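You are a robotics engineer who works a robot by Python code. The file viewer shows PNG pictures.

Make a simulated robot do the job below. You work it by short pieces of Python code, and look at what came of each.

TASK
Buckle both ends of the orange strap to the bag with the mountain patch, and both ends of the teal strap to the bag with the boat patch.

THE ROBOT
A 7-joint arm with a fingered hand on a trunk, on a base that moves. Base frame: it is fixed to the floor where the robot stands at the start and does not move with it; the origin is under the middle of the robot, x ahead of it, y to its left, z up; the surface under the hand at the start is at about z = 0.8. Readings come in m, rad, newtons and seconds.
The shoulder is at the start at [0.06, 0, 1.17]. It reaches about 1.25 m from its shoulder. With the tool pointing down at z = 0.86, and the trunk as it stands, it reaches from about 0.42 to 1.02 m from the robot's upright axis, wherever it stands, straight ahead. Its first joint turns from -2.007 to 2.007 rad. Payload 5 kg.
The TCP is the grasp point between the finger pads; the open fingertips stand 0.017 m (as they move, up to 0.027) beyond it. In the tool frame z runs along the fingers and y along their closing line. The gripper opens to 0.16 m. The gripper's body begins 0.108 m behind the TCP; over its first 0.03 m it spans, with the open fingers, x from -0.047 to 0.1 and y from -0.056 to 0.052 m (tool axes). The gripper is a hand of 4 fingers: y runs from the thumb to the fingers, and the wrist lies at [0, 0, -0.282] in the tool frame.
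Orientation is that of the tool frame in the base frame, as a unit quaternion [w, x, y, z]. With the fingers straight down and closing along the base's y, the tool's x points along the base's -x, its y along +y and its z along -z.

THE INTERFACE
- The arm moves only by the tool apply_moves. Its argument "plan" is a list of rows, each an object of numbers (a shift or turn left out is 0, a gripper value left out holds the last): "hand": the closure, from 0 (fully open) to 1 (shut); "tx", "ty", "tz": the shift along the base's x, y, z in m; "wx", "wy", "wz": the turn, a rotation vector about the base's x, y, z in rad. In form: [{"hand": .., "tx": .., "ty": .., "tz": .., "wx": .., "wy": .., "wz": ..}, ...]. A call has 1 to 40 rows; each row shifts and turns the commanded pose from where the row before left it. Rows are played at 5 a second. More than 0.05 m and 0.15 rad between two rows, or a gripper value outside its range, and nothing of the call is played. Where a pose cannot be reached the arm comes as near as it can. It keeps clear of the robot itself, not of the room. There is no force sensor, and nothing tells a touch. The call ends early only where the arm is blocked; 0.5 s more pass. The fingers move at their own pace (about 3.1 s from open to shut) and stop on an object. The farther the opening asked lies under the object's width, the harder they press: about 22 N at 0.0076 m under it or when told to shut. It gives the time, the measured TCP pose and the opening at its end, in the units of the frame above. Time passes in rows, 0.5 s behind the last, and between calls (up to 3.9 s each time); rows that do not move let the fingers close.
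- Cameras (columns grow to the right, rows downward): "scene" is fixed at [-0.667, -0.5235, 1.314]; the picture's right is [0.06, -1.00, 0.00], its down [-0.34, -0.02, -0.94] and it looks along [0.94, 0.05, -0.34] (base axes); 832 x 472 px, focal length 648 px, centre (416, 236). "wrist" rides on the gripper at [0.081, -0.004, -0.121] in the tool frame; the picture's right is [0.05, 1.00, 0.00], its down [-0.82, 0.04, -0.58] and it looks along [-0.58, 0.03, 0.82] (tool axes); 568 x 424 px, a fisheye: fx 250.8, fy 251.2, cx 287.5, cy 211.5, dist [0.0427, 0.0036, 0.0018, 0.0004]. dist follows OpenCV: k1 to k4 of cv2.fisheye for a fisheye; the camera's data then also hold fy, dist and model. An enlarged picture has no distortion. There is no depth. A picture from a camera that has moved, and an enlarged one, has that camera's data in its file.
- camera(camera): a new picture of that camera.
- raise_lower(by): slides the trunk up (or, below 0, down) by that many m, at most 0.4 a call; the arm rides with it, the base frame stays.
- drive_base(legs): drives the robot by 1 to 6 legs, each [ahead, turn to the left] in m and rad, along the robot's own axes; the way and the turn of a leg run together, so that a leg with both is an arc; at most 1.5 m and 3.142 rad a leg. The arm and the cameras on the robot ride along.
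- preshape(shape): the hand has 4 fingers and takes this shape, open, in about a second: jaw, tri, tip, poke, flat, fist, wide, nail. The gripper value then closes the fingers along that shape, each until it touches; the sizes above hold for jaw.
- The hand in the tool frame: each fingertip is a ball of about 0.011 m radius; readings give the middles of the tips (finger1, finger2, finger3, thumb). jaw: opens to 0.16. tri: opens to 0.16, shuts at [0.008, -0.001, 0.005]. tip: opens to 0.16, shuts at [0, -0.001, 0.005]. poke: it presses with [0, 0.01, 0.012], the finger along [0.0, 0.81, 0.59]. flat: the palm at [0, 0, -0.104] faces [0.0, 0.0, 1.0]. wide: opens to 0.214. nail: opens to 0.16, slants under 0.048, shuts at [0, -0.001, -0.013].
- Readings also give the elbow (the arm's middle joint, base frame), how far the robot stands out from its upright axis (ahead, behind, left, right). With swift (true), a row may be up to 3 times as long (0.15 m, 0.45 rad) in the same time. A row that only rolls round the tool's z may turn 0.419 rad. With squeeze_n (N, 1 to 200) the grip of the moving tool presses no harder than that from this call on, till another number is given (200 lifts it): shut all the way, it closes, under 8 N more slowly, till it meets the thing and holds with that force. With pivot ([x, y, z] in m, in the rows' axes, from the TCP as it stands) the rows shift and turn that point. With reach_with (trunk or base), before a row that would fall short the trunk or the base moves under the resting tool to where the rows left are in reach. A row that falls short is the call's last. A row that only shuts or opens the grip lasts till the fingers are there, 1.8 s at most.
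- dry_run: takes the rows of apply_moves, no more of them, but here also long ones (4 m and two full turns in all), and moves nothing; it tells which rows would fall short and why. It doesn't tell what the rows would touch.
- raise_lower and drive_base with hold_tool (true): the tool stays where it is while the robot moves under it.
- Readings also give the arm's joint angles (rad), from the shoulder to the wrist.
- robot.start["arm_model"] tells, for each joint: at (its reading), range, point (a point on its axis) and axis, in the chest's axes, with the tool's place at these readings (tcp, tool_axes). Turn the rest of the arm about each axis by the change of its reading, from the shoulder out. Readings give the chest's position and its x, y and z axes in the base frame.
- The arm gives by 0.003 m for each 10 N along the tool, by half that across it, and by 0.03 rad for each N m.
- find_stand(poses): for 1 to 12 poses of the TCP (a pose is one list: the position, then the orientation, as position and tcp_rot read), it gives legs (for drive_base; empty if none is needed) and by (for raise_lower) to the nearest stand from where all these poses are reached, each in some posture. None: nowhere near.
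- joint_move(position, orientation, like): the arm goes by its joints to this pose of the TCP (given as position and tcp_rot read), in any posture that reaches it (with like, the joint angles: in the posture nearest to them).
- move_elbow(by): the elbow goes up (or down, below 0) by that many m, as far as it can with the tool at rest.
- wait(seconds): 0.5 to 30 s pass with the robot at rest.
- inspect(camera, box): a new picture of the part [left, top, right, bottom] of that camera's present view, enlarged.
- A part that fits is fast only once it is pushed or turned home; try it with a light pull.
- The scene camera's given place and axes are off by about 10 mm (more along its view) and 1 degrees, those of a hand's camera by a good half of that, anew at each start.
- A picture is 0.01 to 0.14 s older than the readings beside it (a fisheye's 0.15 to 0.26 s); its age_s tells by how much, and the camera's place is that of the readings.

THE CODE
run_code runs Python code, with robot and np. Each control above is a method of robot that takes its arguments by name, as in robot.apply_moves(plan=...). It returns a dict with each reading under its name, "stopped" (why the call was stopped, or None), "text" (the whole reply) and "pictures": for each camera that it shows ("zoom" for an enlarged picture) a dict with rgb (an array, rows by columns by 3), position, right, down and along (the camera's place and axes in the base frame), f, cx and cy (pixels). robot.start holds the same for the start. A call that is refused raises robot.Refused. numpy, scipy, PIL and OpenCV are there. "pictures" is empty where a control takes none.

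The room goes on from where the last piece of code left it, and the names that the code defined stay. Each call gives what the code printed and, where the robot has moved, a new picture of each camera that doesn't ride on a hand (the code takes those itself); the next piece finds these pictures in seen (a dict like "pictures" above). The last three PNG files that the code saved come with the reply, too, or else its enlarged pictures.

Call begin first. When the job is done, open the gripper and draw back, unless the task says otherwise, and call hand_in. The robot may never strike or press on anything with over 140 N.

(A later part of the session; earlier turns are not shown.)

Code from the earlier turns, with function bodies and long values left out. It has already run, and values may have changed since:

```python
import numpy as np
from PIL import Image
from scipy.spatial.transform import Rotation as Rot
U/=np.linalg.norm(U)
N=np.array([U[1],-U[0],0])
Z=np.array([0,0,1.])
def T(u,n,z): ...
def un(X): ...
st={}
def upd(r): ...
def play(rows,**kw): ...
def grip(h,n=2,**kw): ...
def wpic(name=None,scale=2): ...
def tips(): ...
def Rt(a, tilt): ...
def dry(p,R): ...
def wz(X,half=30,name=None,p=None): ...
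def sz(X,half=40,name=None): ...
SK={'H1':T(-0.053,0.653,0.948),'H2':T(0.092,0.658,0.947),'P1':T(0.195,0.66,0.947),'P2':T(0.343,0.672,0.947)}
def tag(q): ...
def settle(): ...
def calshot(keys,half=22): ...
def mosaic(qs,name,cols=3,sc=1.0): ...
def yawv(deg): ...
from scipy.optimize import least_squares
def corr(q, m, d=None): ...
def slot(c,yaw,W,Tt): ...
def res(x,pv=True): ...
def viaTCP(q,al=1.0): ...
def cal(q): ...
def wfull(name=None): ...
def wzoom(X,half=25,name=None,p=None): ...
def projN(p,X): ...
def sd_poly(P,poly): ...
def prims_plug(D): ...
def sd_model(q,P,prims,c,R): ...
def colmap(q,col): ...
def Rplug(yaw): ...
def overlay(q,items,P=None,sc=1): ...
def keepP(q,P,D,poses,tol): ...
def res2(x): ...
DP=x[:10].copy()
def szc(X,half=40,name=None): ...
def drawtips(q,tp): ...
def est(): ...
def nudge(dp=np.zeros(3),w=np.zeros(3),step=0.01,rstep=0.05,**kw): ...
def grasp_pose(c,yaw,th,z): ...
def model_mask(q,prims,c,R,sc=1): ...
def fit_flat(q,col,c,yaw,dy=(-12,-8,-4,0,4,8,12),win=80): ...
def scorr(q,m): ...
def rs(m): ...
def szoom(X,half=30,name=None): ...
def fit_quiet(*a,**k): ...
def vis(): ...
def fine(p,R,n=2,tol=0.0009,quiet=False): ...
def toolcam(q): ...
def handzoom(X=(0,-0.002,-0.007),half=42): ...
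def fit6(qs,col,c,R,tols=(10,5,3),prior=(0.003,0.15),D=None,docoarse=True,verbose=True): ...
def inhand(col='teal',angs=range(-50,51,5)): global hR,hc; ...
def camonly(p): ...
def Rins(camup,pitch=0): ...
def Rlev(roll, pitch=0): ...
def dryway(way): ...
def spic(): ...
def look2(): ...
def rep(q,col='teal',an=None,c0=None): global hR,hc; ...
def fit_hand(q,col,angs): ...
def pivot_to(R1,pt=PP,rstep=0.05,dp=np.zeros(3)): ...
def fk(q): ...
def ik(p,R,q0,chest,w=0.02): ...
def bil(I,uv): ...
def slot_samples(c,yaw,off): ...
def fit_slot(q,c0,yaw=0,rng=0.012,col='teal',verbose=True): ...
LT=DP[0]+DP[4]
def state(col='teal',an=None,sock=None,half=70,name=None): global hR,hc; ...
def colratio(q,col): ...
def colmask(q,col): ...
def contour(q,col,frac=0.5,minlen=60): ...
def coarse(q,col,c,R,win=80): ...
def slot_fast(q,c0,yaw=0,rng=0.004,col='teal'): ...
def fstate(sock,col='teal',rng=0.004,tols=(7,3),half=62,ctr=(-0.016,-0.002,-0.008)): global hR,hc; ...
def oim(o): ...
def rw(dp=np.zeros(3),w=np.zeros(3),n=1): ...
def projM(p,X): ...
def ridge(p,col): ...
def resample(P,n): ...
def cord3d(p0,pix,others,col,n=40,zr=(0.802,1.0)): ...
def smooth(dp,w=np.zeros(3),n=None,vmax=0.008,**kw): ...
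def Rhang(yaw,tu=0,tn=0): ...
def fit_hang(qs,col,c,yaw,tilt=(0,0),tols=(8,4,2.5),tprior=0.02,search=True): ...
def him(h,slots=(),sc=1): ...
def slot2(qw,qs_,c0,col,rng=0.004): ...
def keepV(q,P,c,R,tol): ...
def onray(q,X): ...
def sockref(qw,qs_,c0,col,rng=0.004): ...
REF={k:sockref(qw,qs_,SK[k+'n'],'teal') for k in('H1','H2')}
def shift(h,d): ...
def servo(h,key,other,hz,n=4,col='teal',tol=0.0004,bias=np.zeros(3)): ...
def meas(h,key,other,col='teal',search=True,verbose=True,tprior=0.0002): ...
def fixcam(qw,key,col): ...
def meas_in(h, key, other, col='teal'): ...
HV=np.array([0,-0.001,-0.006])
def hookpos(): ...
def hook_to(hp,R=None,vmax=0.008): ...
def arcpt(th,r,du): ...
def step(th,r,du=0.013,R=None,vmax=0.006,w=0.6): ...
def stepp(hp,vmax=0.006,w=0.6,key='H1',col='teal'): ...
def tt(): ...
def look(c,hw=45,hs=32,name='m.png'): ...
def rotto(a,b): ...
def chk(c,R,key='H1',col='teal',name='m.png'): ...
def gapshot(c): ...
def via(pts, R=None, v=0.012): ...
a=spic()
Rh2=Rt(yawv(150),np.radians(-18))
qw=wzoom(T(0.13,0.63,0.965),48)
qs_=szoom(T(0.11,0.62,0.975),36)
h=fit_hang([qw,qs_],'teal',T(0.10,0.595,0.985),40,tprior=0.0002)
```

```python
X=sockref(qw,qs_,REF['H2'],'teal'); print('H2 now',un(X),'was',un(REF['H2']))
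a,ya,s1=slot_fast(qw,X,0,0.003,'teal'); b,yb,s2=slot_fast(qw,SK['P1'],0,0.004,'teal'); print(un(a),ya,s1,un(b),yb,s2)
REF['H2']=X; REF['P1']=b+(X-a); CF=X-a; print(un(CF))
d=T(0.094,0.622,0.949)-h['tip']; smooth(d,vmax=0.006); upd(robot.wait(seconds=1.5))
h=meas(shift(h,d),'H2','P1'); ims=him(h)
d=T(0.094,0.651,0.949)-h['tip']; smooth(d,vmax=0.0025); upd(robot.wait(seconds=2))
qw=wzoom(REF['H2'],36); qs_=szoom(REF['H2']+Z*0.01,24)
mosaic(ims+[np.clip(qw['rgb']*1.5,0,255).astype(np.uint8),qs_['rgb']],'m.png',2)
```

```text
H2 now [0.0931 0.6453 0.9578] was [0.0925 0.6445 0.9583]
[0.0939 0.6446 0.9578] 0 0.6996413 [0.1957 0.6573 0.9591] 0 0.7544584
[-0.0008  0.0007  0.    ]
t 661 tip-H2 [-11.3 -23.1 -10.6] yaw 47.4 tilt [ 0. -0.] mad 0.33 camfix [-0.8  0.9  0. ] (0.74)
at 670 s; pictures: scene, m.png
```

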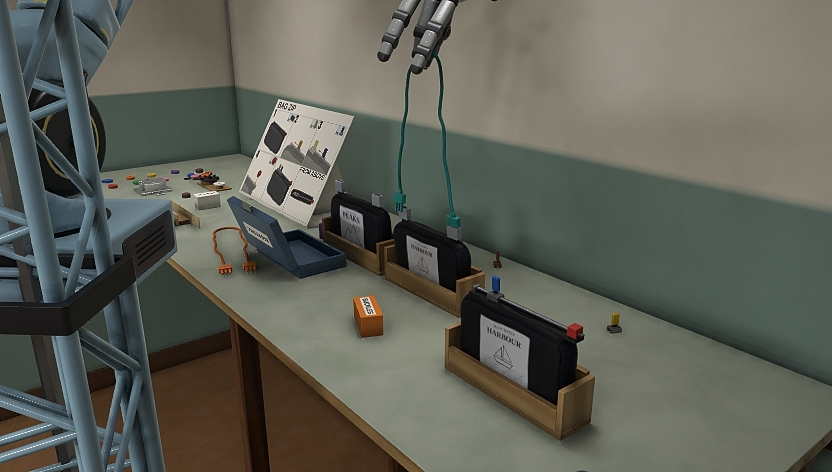

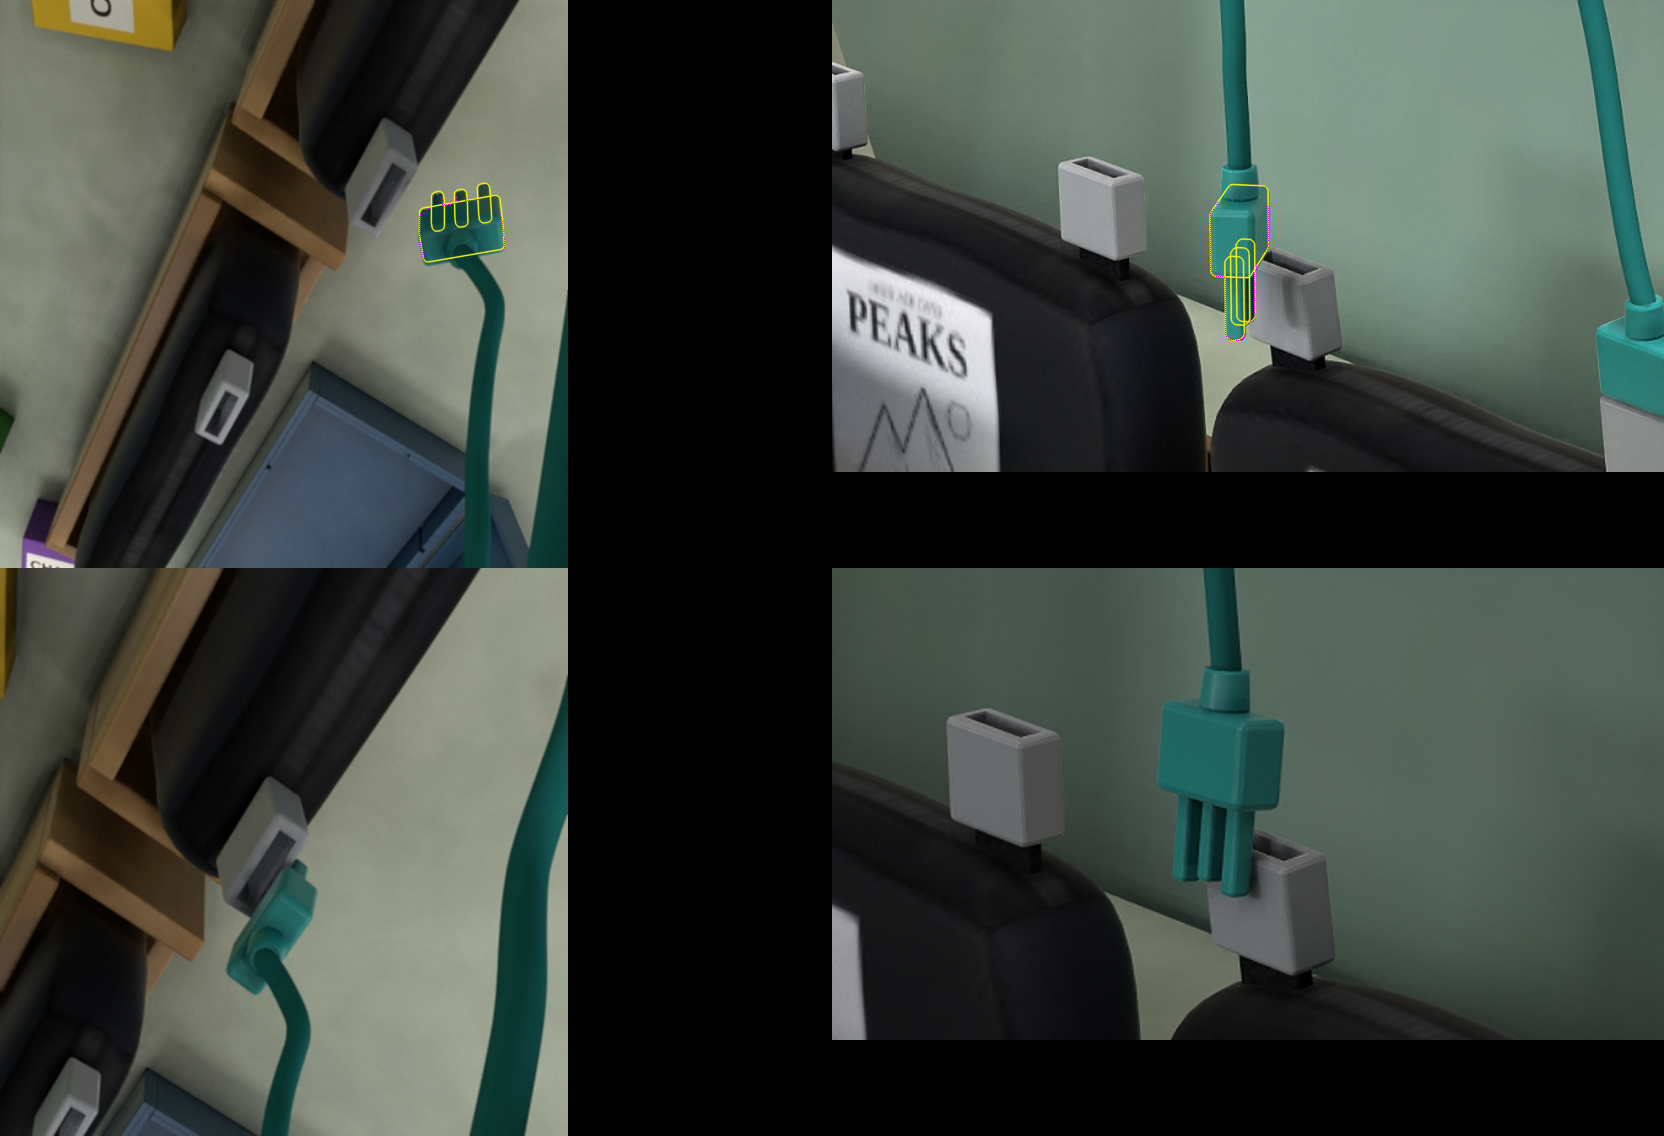

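```python
smooth(-N*0.020,vmax=0.002); upd(robot.wait(seconds=3))
h['c']=T(0.10,0.631,0.976); h['yaw']=3
h=meas(h,'H2','P1'); ims=him(h)
upd(robot.wait(seconds=0.7))
h=meas(h,'H2','P1',search=False)
mosaic(ims,'m.png',2)
```

```text
t 676 tip-H2 [ 9.7 -7.2 -8.5] yaw -1.9 tilt [0. 0.] mad 0.27 camfix [-1.   1.6  0. ] (0.75)
t 677 tip-H2 [ 9.9 -7.2 -8.5] yaw -1.9 tilt [0. 0.] mad 0.28 camfix [-1.   1.7  0. ] (0.75)
at 677 s; pictures: scene, m.png
```

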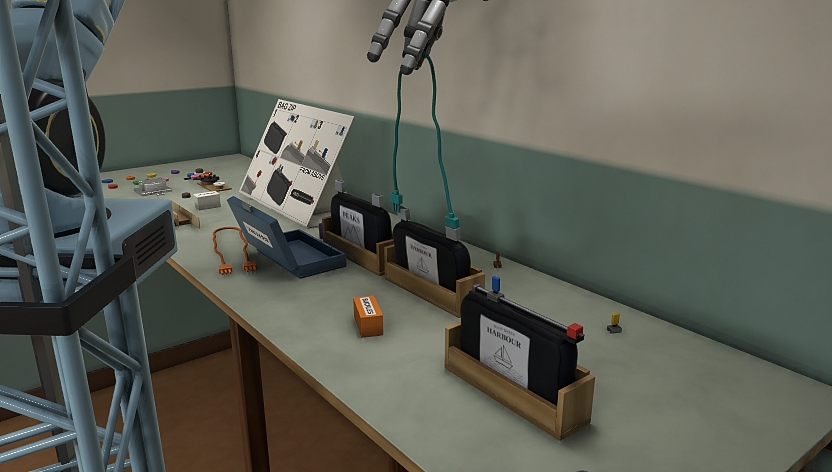

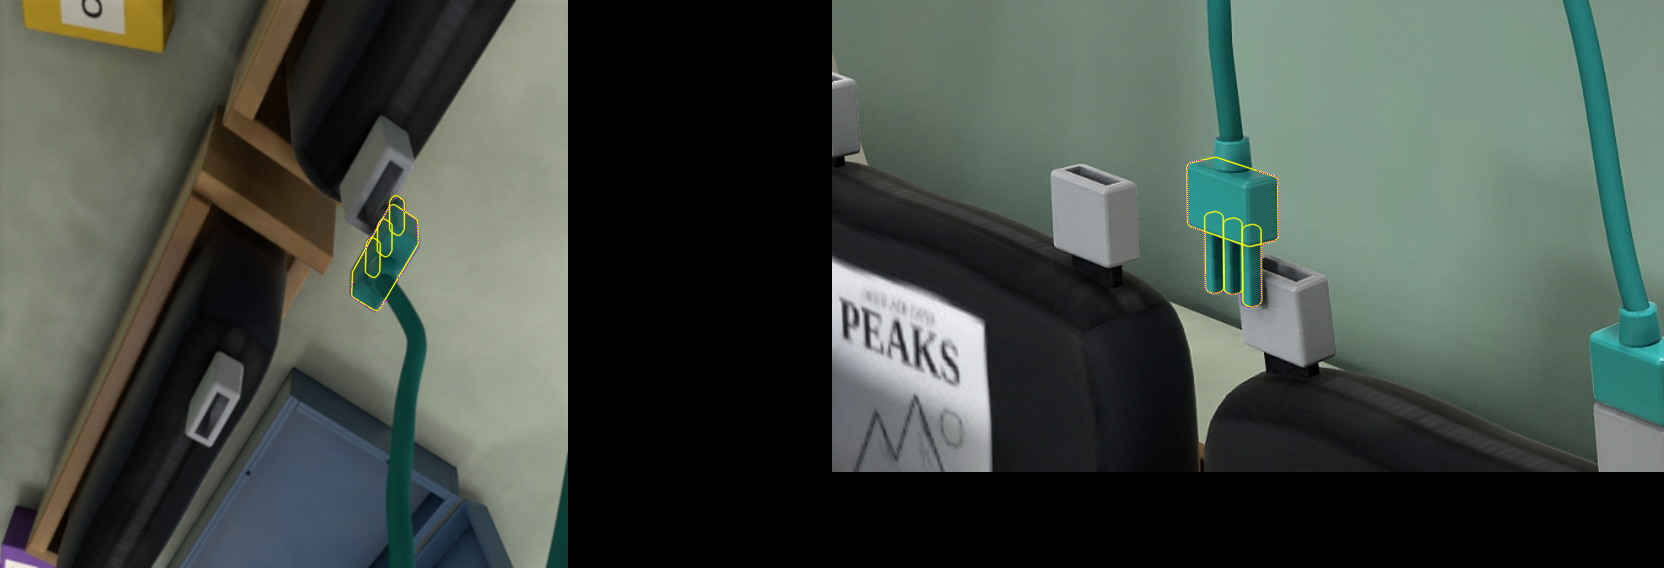

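```python
d=Z*0.013-N*0.002-U*0.006; smooth(d,vmax=0.003); upd(robot.wait(seconds=2))
h=meas(shift(h,d),'H2','P1')
h=servo(h,'H2','P1',0.003,n=5)
mosaic(him(h,[REF['H2']]),'m.png',2)
```

```text
t 681 tip-H2 [12.3 -5.3  7.6] yaw 1.0 tilt [ 0. -0.] mad 0.34 camfix [-0.4  0.4  0. ] (0.76)
t 685 tip-H2 [-0.4 -1.2  2.9] yaw 1.0 tilt [0. 0.] mad 0.29 camfix [-1.4  0.4  0. ] (0.75)
t 688 tip-H2 [-1.5 -0.3  2.8] yaw 1.0 tilt [ 0. -0.] mad 0.23 camfix [-1.3  0.3  0. ] (0.76)
t 690 tip-H2 [-1.   0.7  2.6] yaw 1.0 tilt [-0. -0.] mad 0.26 camfix [-1.9  0.9  0. ] (0.76)
t 693 tip-H2 [ 1.4 -0.4  2.8] yaw 1.0 tilt [-0. -0.] mad 0.30 camfix [-0.9  0.3  0. ] (0.75)
t 696 tip-H2 [ 0.2 -0.1  3.1] yaw 0.9 tilt [-0. -0.] mad 0.23 camfix [-0.4  0.2  0. ] (0.75)
at 696 s; pictures: scene, m.png
```

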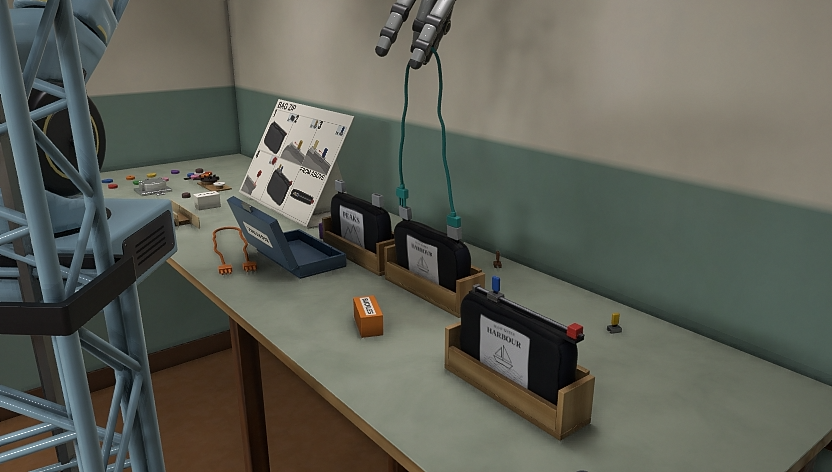

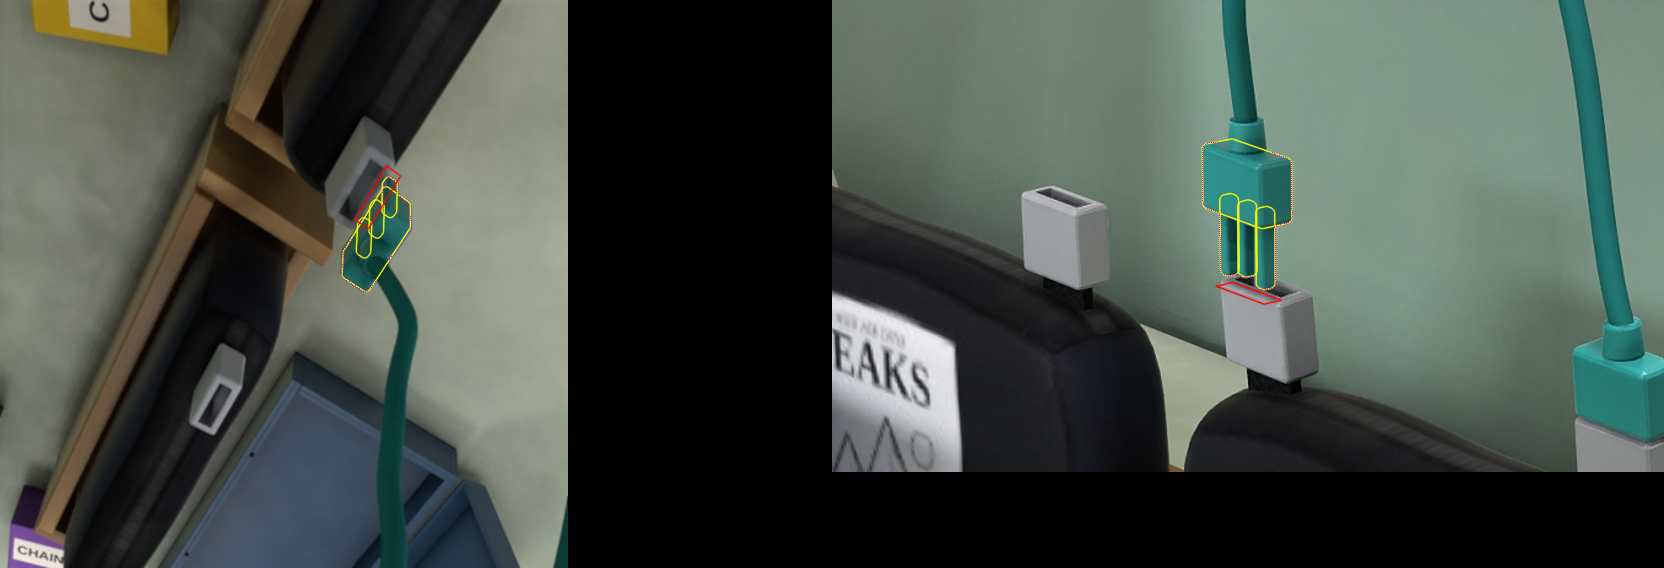

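```python
def upslot(h,key,col='teal',rng=0.006):
    qw,qs_=h['qs']; X=sockref(qw,qs_,REF[key],col,rng)
    print('  slot',key,un(X),'moved',np.round(un(X-REF[key])*1000,1)); REF[key]=X
    h['d']=un(h['tip']-X); print('  tip-slot',np.round(h['d']*1000,1)); return h
h=upslot(h,'H2',rng=0.008)
upd(robot.wait(seconds=2))
h=meas(h,'H2','P1',search=False); h=upslot(h,'H2',rng=0.003)
mosaic(him(h,[REF['H2']]),'m.png',2)
print(np.linalg.norm(hookpos()-T(-0.05,0.645,0.983)))
```

```text
slot H2 [0.0938 0.6513 0.9584] moved [0.7 6.  0.6]
  tip-slot [-0.5 -6.1  2.5]
t 698 tip-H2 [-0.9 -5.8  2.5] yaw 0.8 tilt [-0. -0.] mad 0.29 camfix [-0.4  0.1  0. ] (0.75)
  slot H2 [0.0936 0.6511 0.9585] moved [-0.2 -0.2  0.1]
  tip-slot [-0.8 -5.6  2.4]
0.28427309712387466
at 698 s; pictures: scene, m.png
```

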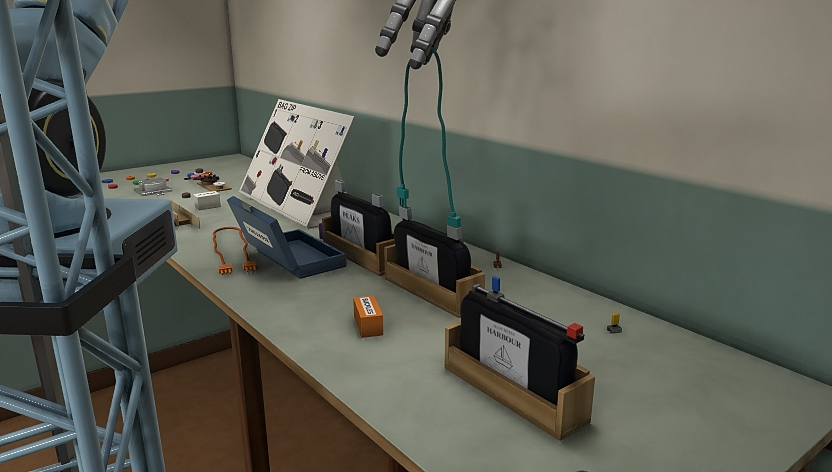

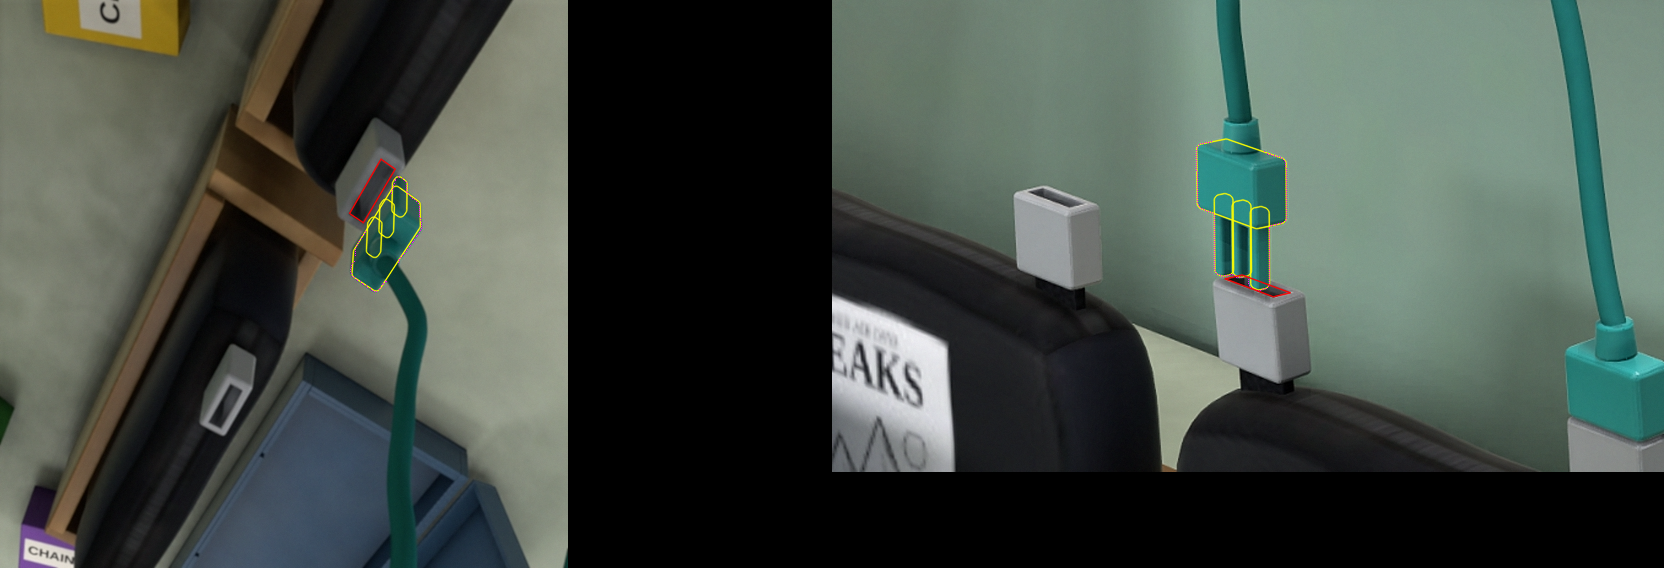

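```python
def servo2(h,key,other,hz,n=5,col='teal',tol=0.00045):
    for i in range(n):
        d=REF[key]+Z*hz-h['tip']
        if np.linalg.norm(d[:2])<tol and abs(d[2])<0.0012: break
        smooth(d*(0.85 if np.linalg.norm(d)<0.003 else 1),n=5 if np.linalg.norm(d)<0.004 else 10); upd(robot.wait(seconds=1.5))
        h=meas(shift(h,d),key,other,col,search=np.linalg.norm(d)>0.003); h=upslot(h,key,col,0.003)
    return h
h=servo2(h,'H2','P1',0.0025)
mosaic(him(h,[REF['H2']]),'m.png',2)
```

```text
t 702 tip-H2 [-0.2 -1.3  1.7] yaw 1.1 tilt [-0. -0.] mad 0.29 camfix [-1.6  0.8  0. ] (0.74)
  slot H2 [0.0937 0.651  0.9584] moved [ 0.1 -0.1 -0.1]
  tip-slot [-0.3 -1.3  1.8]
t 705 tip-H2 [-0.4  0.4  2.8] yaw 0.8 tilt [-0. -0.] mad 0.30 camfix [-0.1  1.2  0. ] (0.76)
  slot H2 [0.0939 0.651  0.9584] moved [ 0.2  0.  -0. ]
  tip-slot [-0.6  0.4  2.8]
t 708 tip-H2 [ 0.4 -0.2  3.2] yaw 0.8 tilt [-0. -0.] mad 0.29 camfix [-0.6  1.5  0. ] (0.75)
  slot H2 [0.094  0.6512 0.9585] moved [0.1 0.1 0. ]
  tip-slot [ 0.3 -0.3  3.1]
at 708 s; pictures: scene, m.png
```

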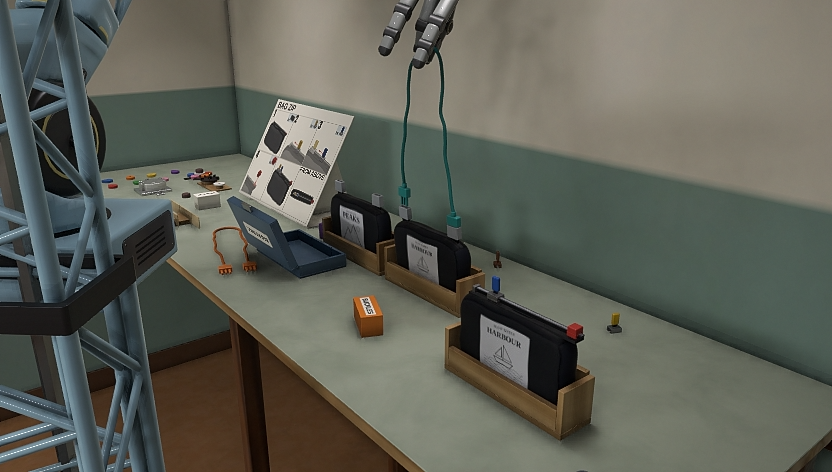

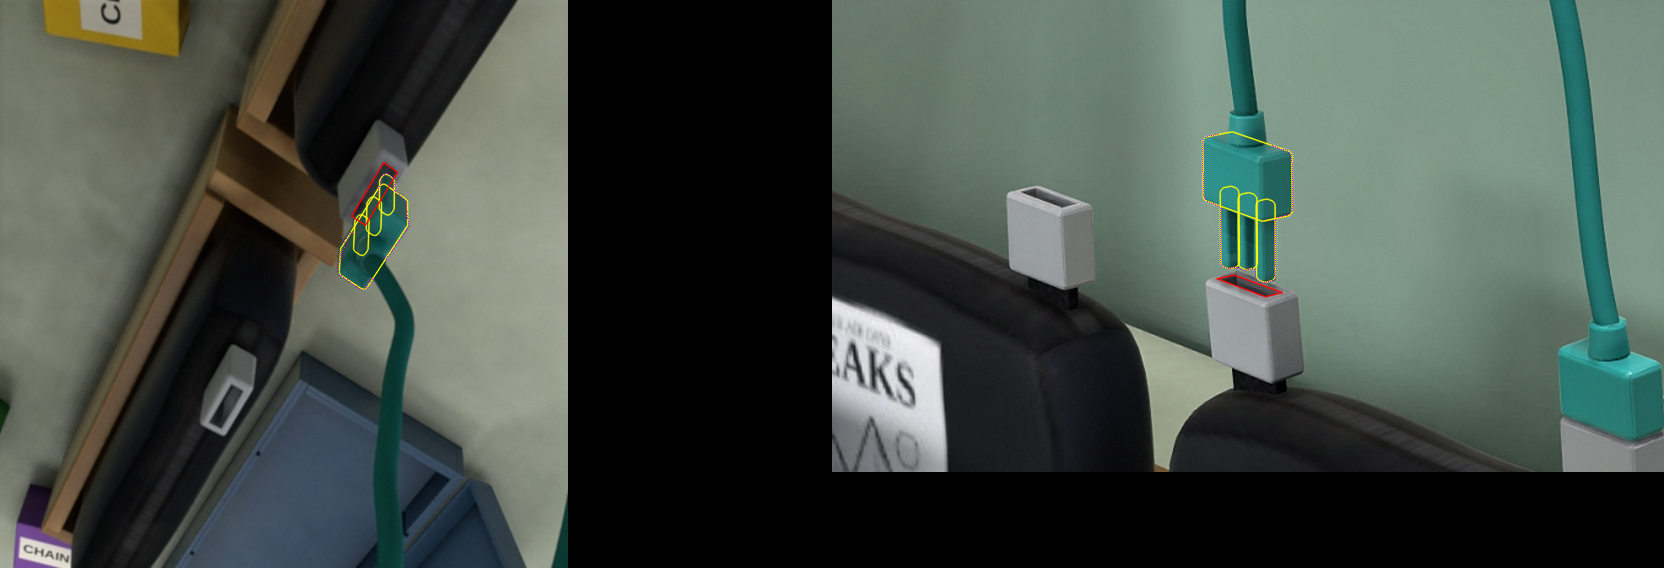

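```python
d=-Z*0.005; smooth(d,n=6); upd(robot.wait(seconds=1.0))
h=meas(shift(h,d),'H2','P1',search=False,tprior=0.02); ims=him(h,[REF['H2']])
if h['d'][2]<-0.001:
    smooth(-Z*0.006,n=6); upd(robot.wait(seconds=1.0))
    m=meas_in(None,'H2',None); ims.append(m['im'])
mosaic(ims,'m.png',2)
```

```text
t 710 tip-H2 [-0.9  0.1 -2.5] yaw 0.4 tilt [0.  0.8] mad 0.31 camfix [-1.1 -0.2  0. ] (0.77)
t 713 depth 4.1 lean(+n) -13.6 lean(u) 22.1 n=75
at 713 s; pictures: scene, m.png
```

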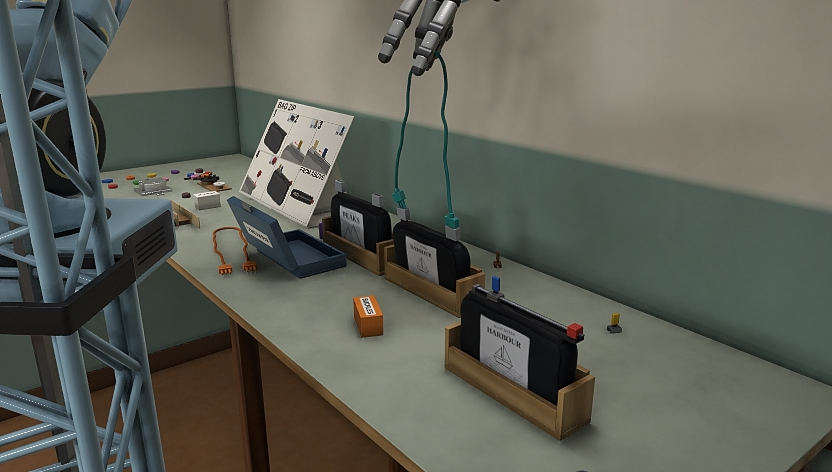

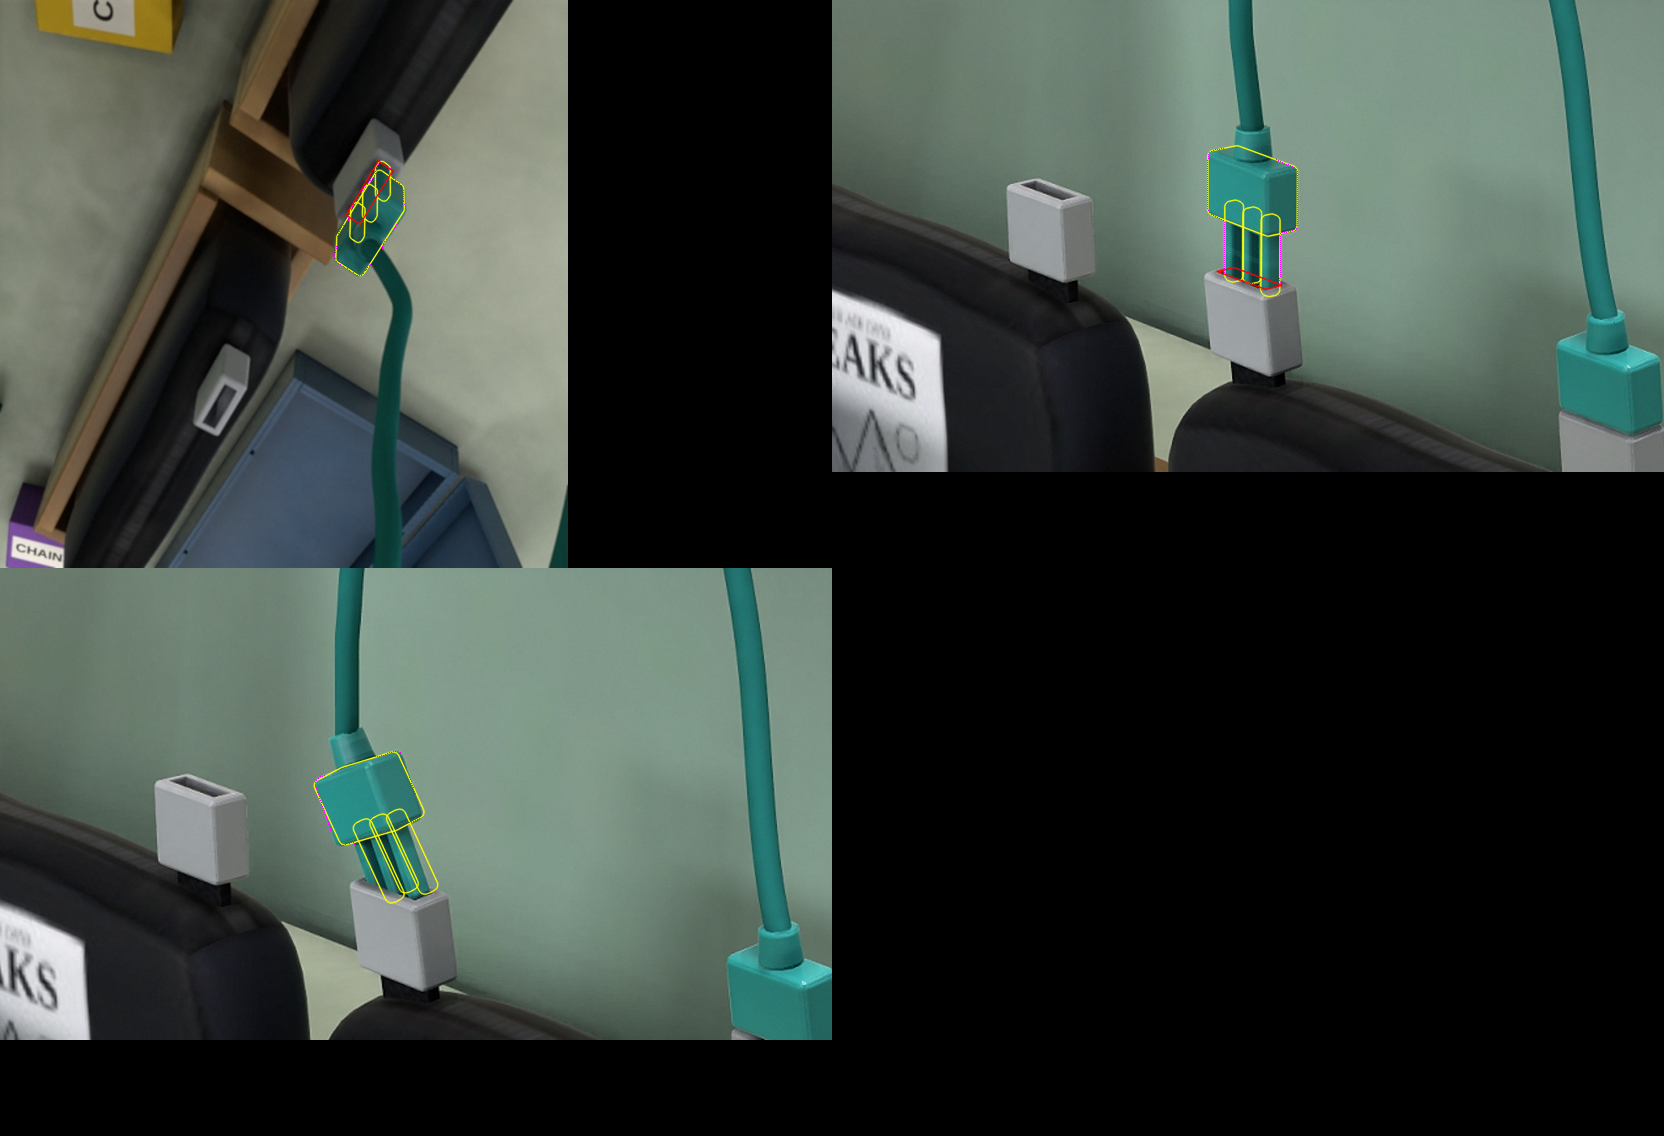

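```python
ims=[]
for dz in (0.003,0.002):
    smooth(Z*dz-U*0.001,n=5); upd(robot.wait(seconds=1.0))
    m=meas_in(None,'H2',None); ims.append(m['im']); print(un(hookpos()))
    if abs(m['x'][2])<0.06: break
mosaic(ims,'m.png',2)
```

```text
t 716 depth 4.3 lean(+n) -12.4 lean(u) 11.2 n=75
[0.0481 0.6682 1.2415]
t 718 depth 4.3 lean(+n) -8.0 lean(u) 0.2 n=73
[0.0471 0.6673 1.2442]
at 718 s; pictures: scene, m.png
```

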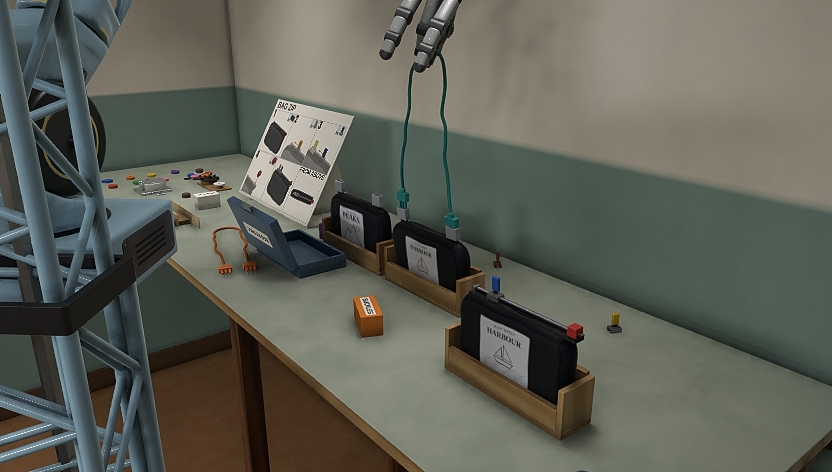

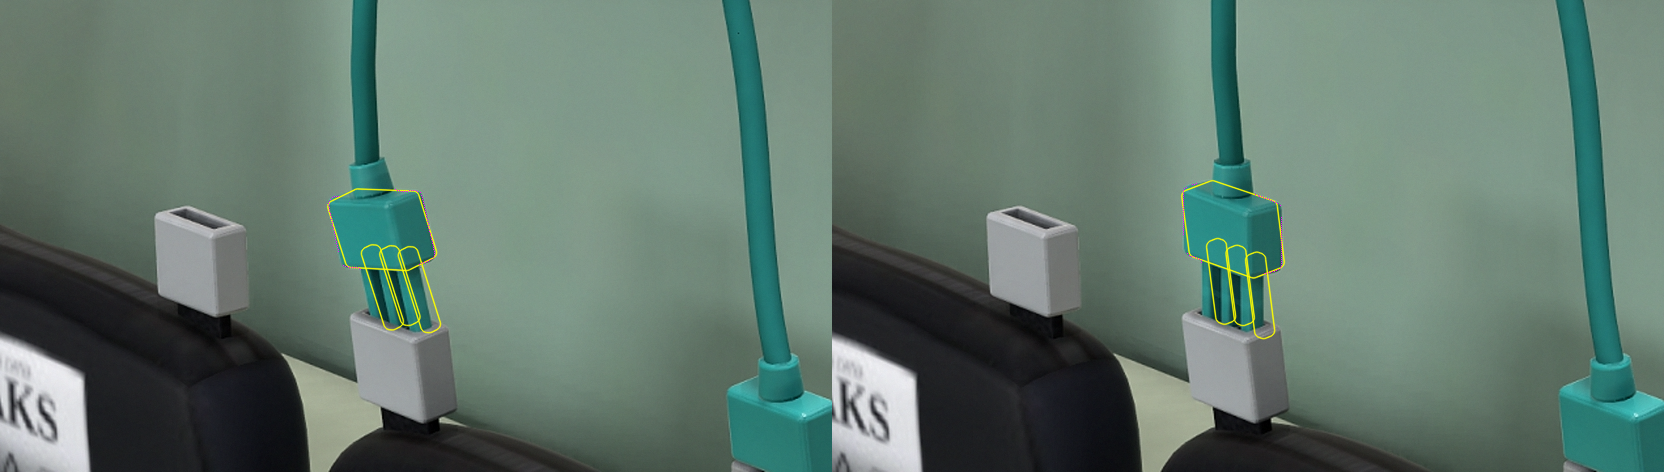

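```python
def meas_in(h,key,other,col='teal',half=30):
    qs_=szoom(REF[key]+Z*0.02,half); P=contour(qs_,col,minlen=30); pr=prims_plug(DP)
    def pose(x):
        R=Rhang(0,x[1],x[2]); return REF[key]+N*x[3]-Z*x[0]-R[:,0]*LT,R
    best=None
    for tu,tn,dn in[(0,0,0),(-0.25,0,0),(0,0,-0.004),(-0.25,0,-0.004),(0.25,0,0),(-0.2,-0.3,0),(-0.2,0.3,0)]:
        x=np.array([0.004,tu,tn,dn])
        for tol in(16,6,3):
            K=keepV(qs_,P,*pose(x),tol); K=K[K[:,1]<projN(qs_,REF[key]+Z*0.003)[0][0,1]]
            if len(K)<20: break
            so=least_squares(lambda x: np.r_[sd_model(qs_,K,pr,*pose(x)),x[2]/0.04,x[3]/0.003],x,x_scale=[1e-3,.02,.02,1e-3],loss='cauchy',max_nfev=10); x=so.x
        sc=np.sum(np.abs(sd_model(qs_,P,pr,*pose(x)))<1.2)
        if best is None or sc>best[0]: best=(sc,x,K)
    sc,x,K=best; c,R=pose(x); print('t %.0f depth %.1f lean(+n) %.1f lean(u) %.1f dn %.1f n=%d'%(st['r']['time'],x[0]*1000,np.degrees(x[1]),np.degrees(-x[2]),x[3]*1000,sc))
    return dict(c=c,R=R,x=x,J=c-R[:,0]*(DP[0]+0.008),im=overlay(qs_,[(pr,c,R)],K))
m=meas_in(None,'H2',None)
z=szoom(REF['H2']+Z*0.008,14); qw=wzoom(REF['H2'],20)
mosaic([m['im'],np.clip(z['rgb']*1.4,0,255).astype(np.uint8),np.clip(qw['rgb']*1.5,0,255).astype(np.uint8)],'m.png',2)
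```

```text
t 718 depth 4.2 lean(+n) 0.2 lean(u) -0.7 dn -4.4 n=117
at 718 s; pictures: m.png
```

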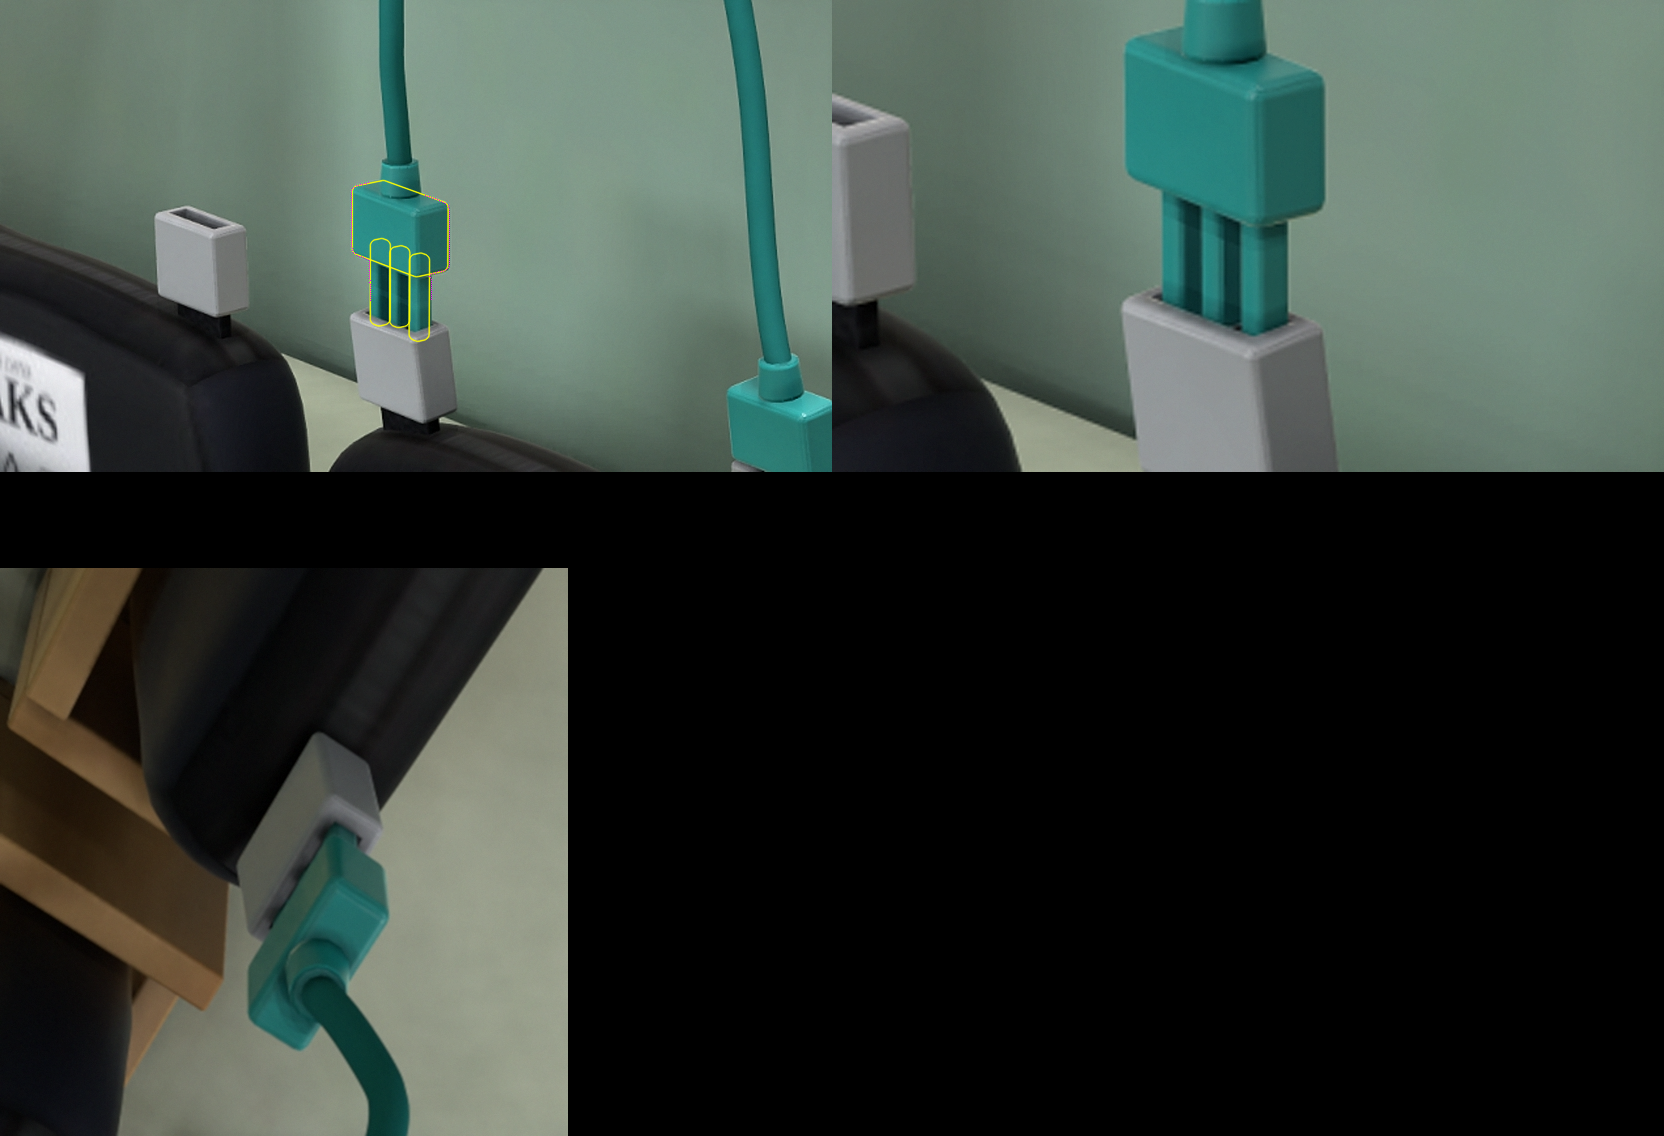

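```python
REF['H2']=REF['H2']+N*m['x'][3]
J0=T(0.094,0.646,0.9975)
def arc2(th,r,du): 
    th=np.radians(th); return J0+U*du-N*r*np.sin(th)+Z*r*np.cos(th)
def step2(th,r,du,R,key='H2',col='teal',vmax=0.005,w=0.6):
    hook_to(arc2(th,r,du),R,vmax=vmax); upd(robot.wait(seconds=w))
    m=meas_in(None,key,None,col); print('  th',th,'r',r,'hook',un(hookpos())); return m
ims=[]
for th,r in ((0,0.2475),(5,0.2475),(10,0.247)):
    m=step2(th,r,-0.045,Rh2); ims.append(m['im'])
    if abs(m['x'][2])>0.1 or m['x'][0]<0.0025: break
mosaic(ims,'m.png',2)
```

```text
t 720 depth 4.3 lean(+n) -9.2 lean(u) -2.6 dn -0.1 n=122
  th 0 r 0.2475 hook [0.0492 0.6464 1.2447]
t 723 depth 1.9 lean(+n) -19.1 lean(u) 0.4 dn -2.0 n=111
  th 5 r 0.2475 hook [0.0486 0.6246 1.2447]
at 723 s; pictures: scene, m.png
```

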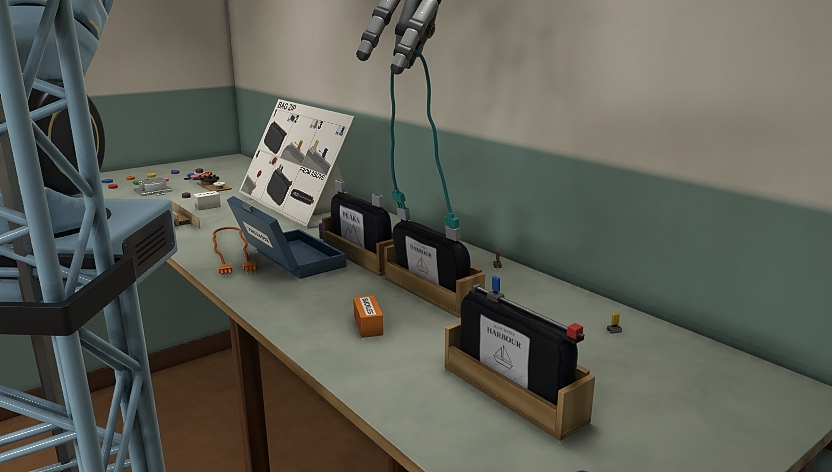

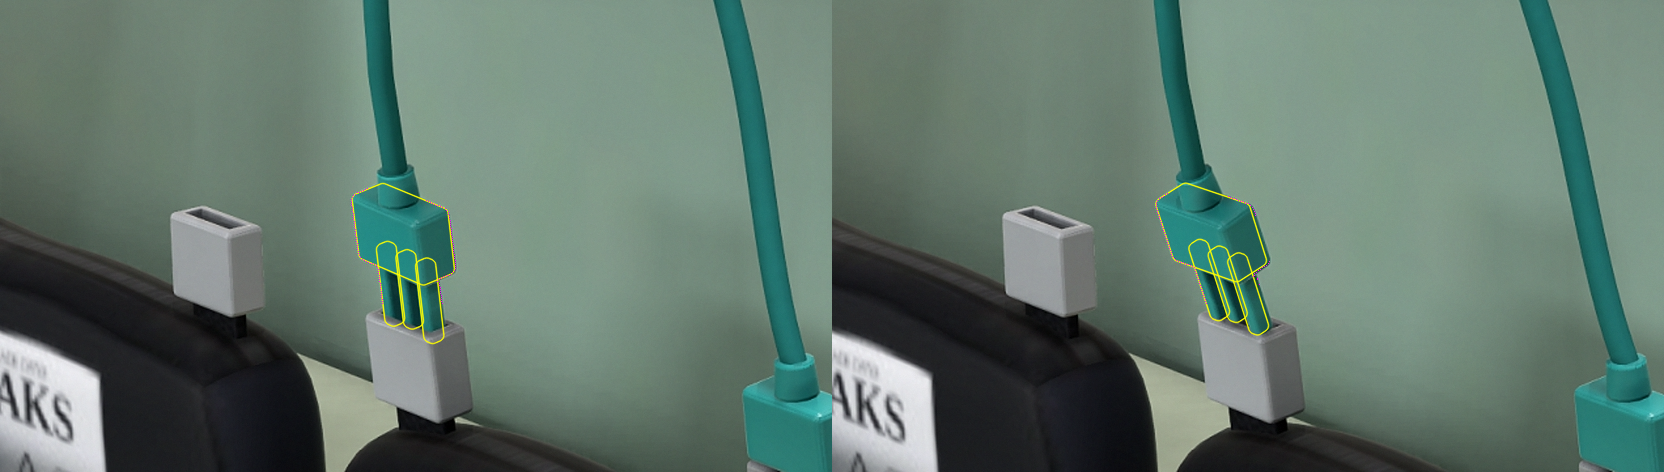

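```python
ims=[]
for th,r in ((0.5,0.246),(0.5,0.244),(0.5,0.242)):
    m=step2(th,r,-0.043,Rh2,vmax=0.003); ims.append(m['im'])
    if abs(m['x'][2])>0.08: break
mosaic(ims,'m.png',2)
```

```text
t 726 depth 4.4 lean(+n) -14.4 lean(u) 1.0 dn 0.0 n=119
  th 0.5 r 0.246 hook [0.0516 0.6438 1.2432]
t 728 depth 4.5 lean(+n) -15.9 lean(u) 1.3 dn 0.1 n=120
  th 0.5 r 0.244 hook [0.0509 0.6452 1.2419]
t 730 depth 4.5 lean(+n) -16.4 lean(u) 1.6 dn 0.1 n=119
  th 0.5 r 0.242 hook [0.0503 0.6426 1.2387]
at 730 s; pictures: scene, m.png
```

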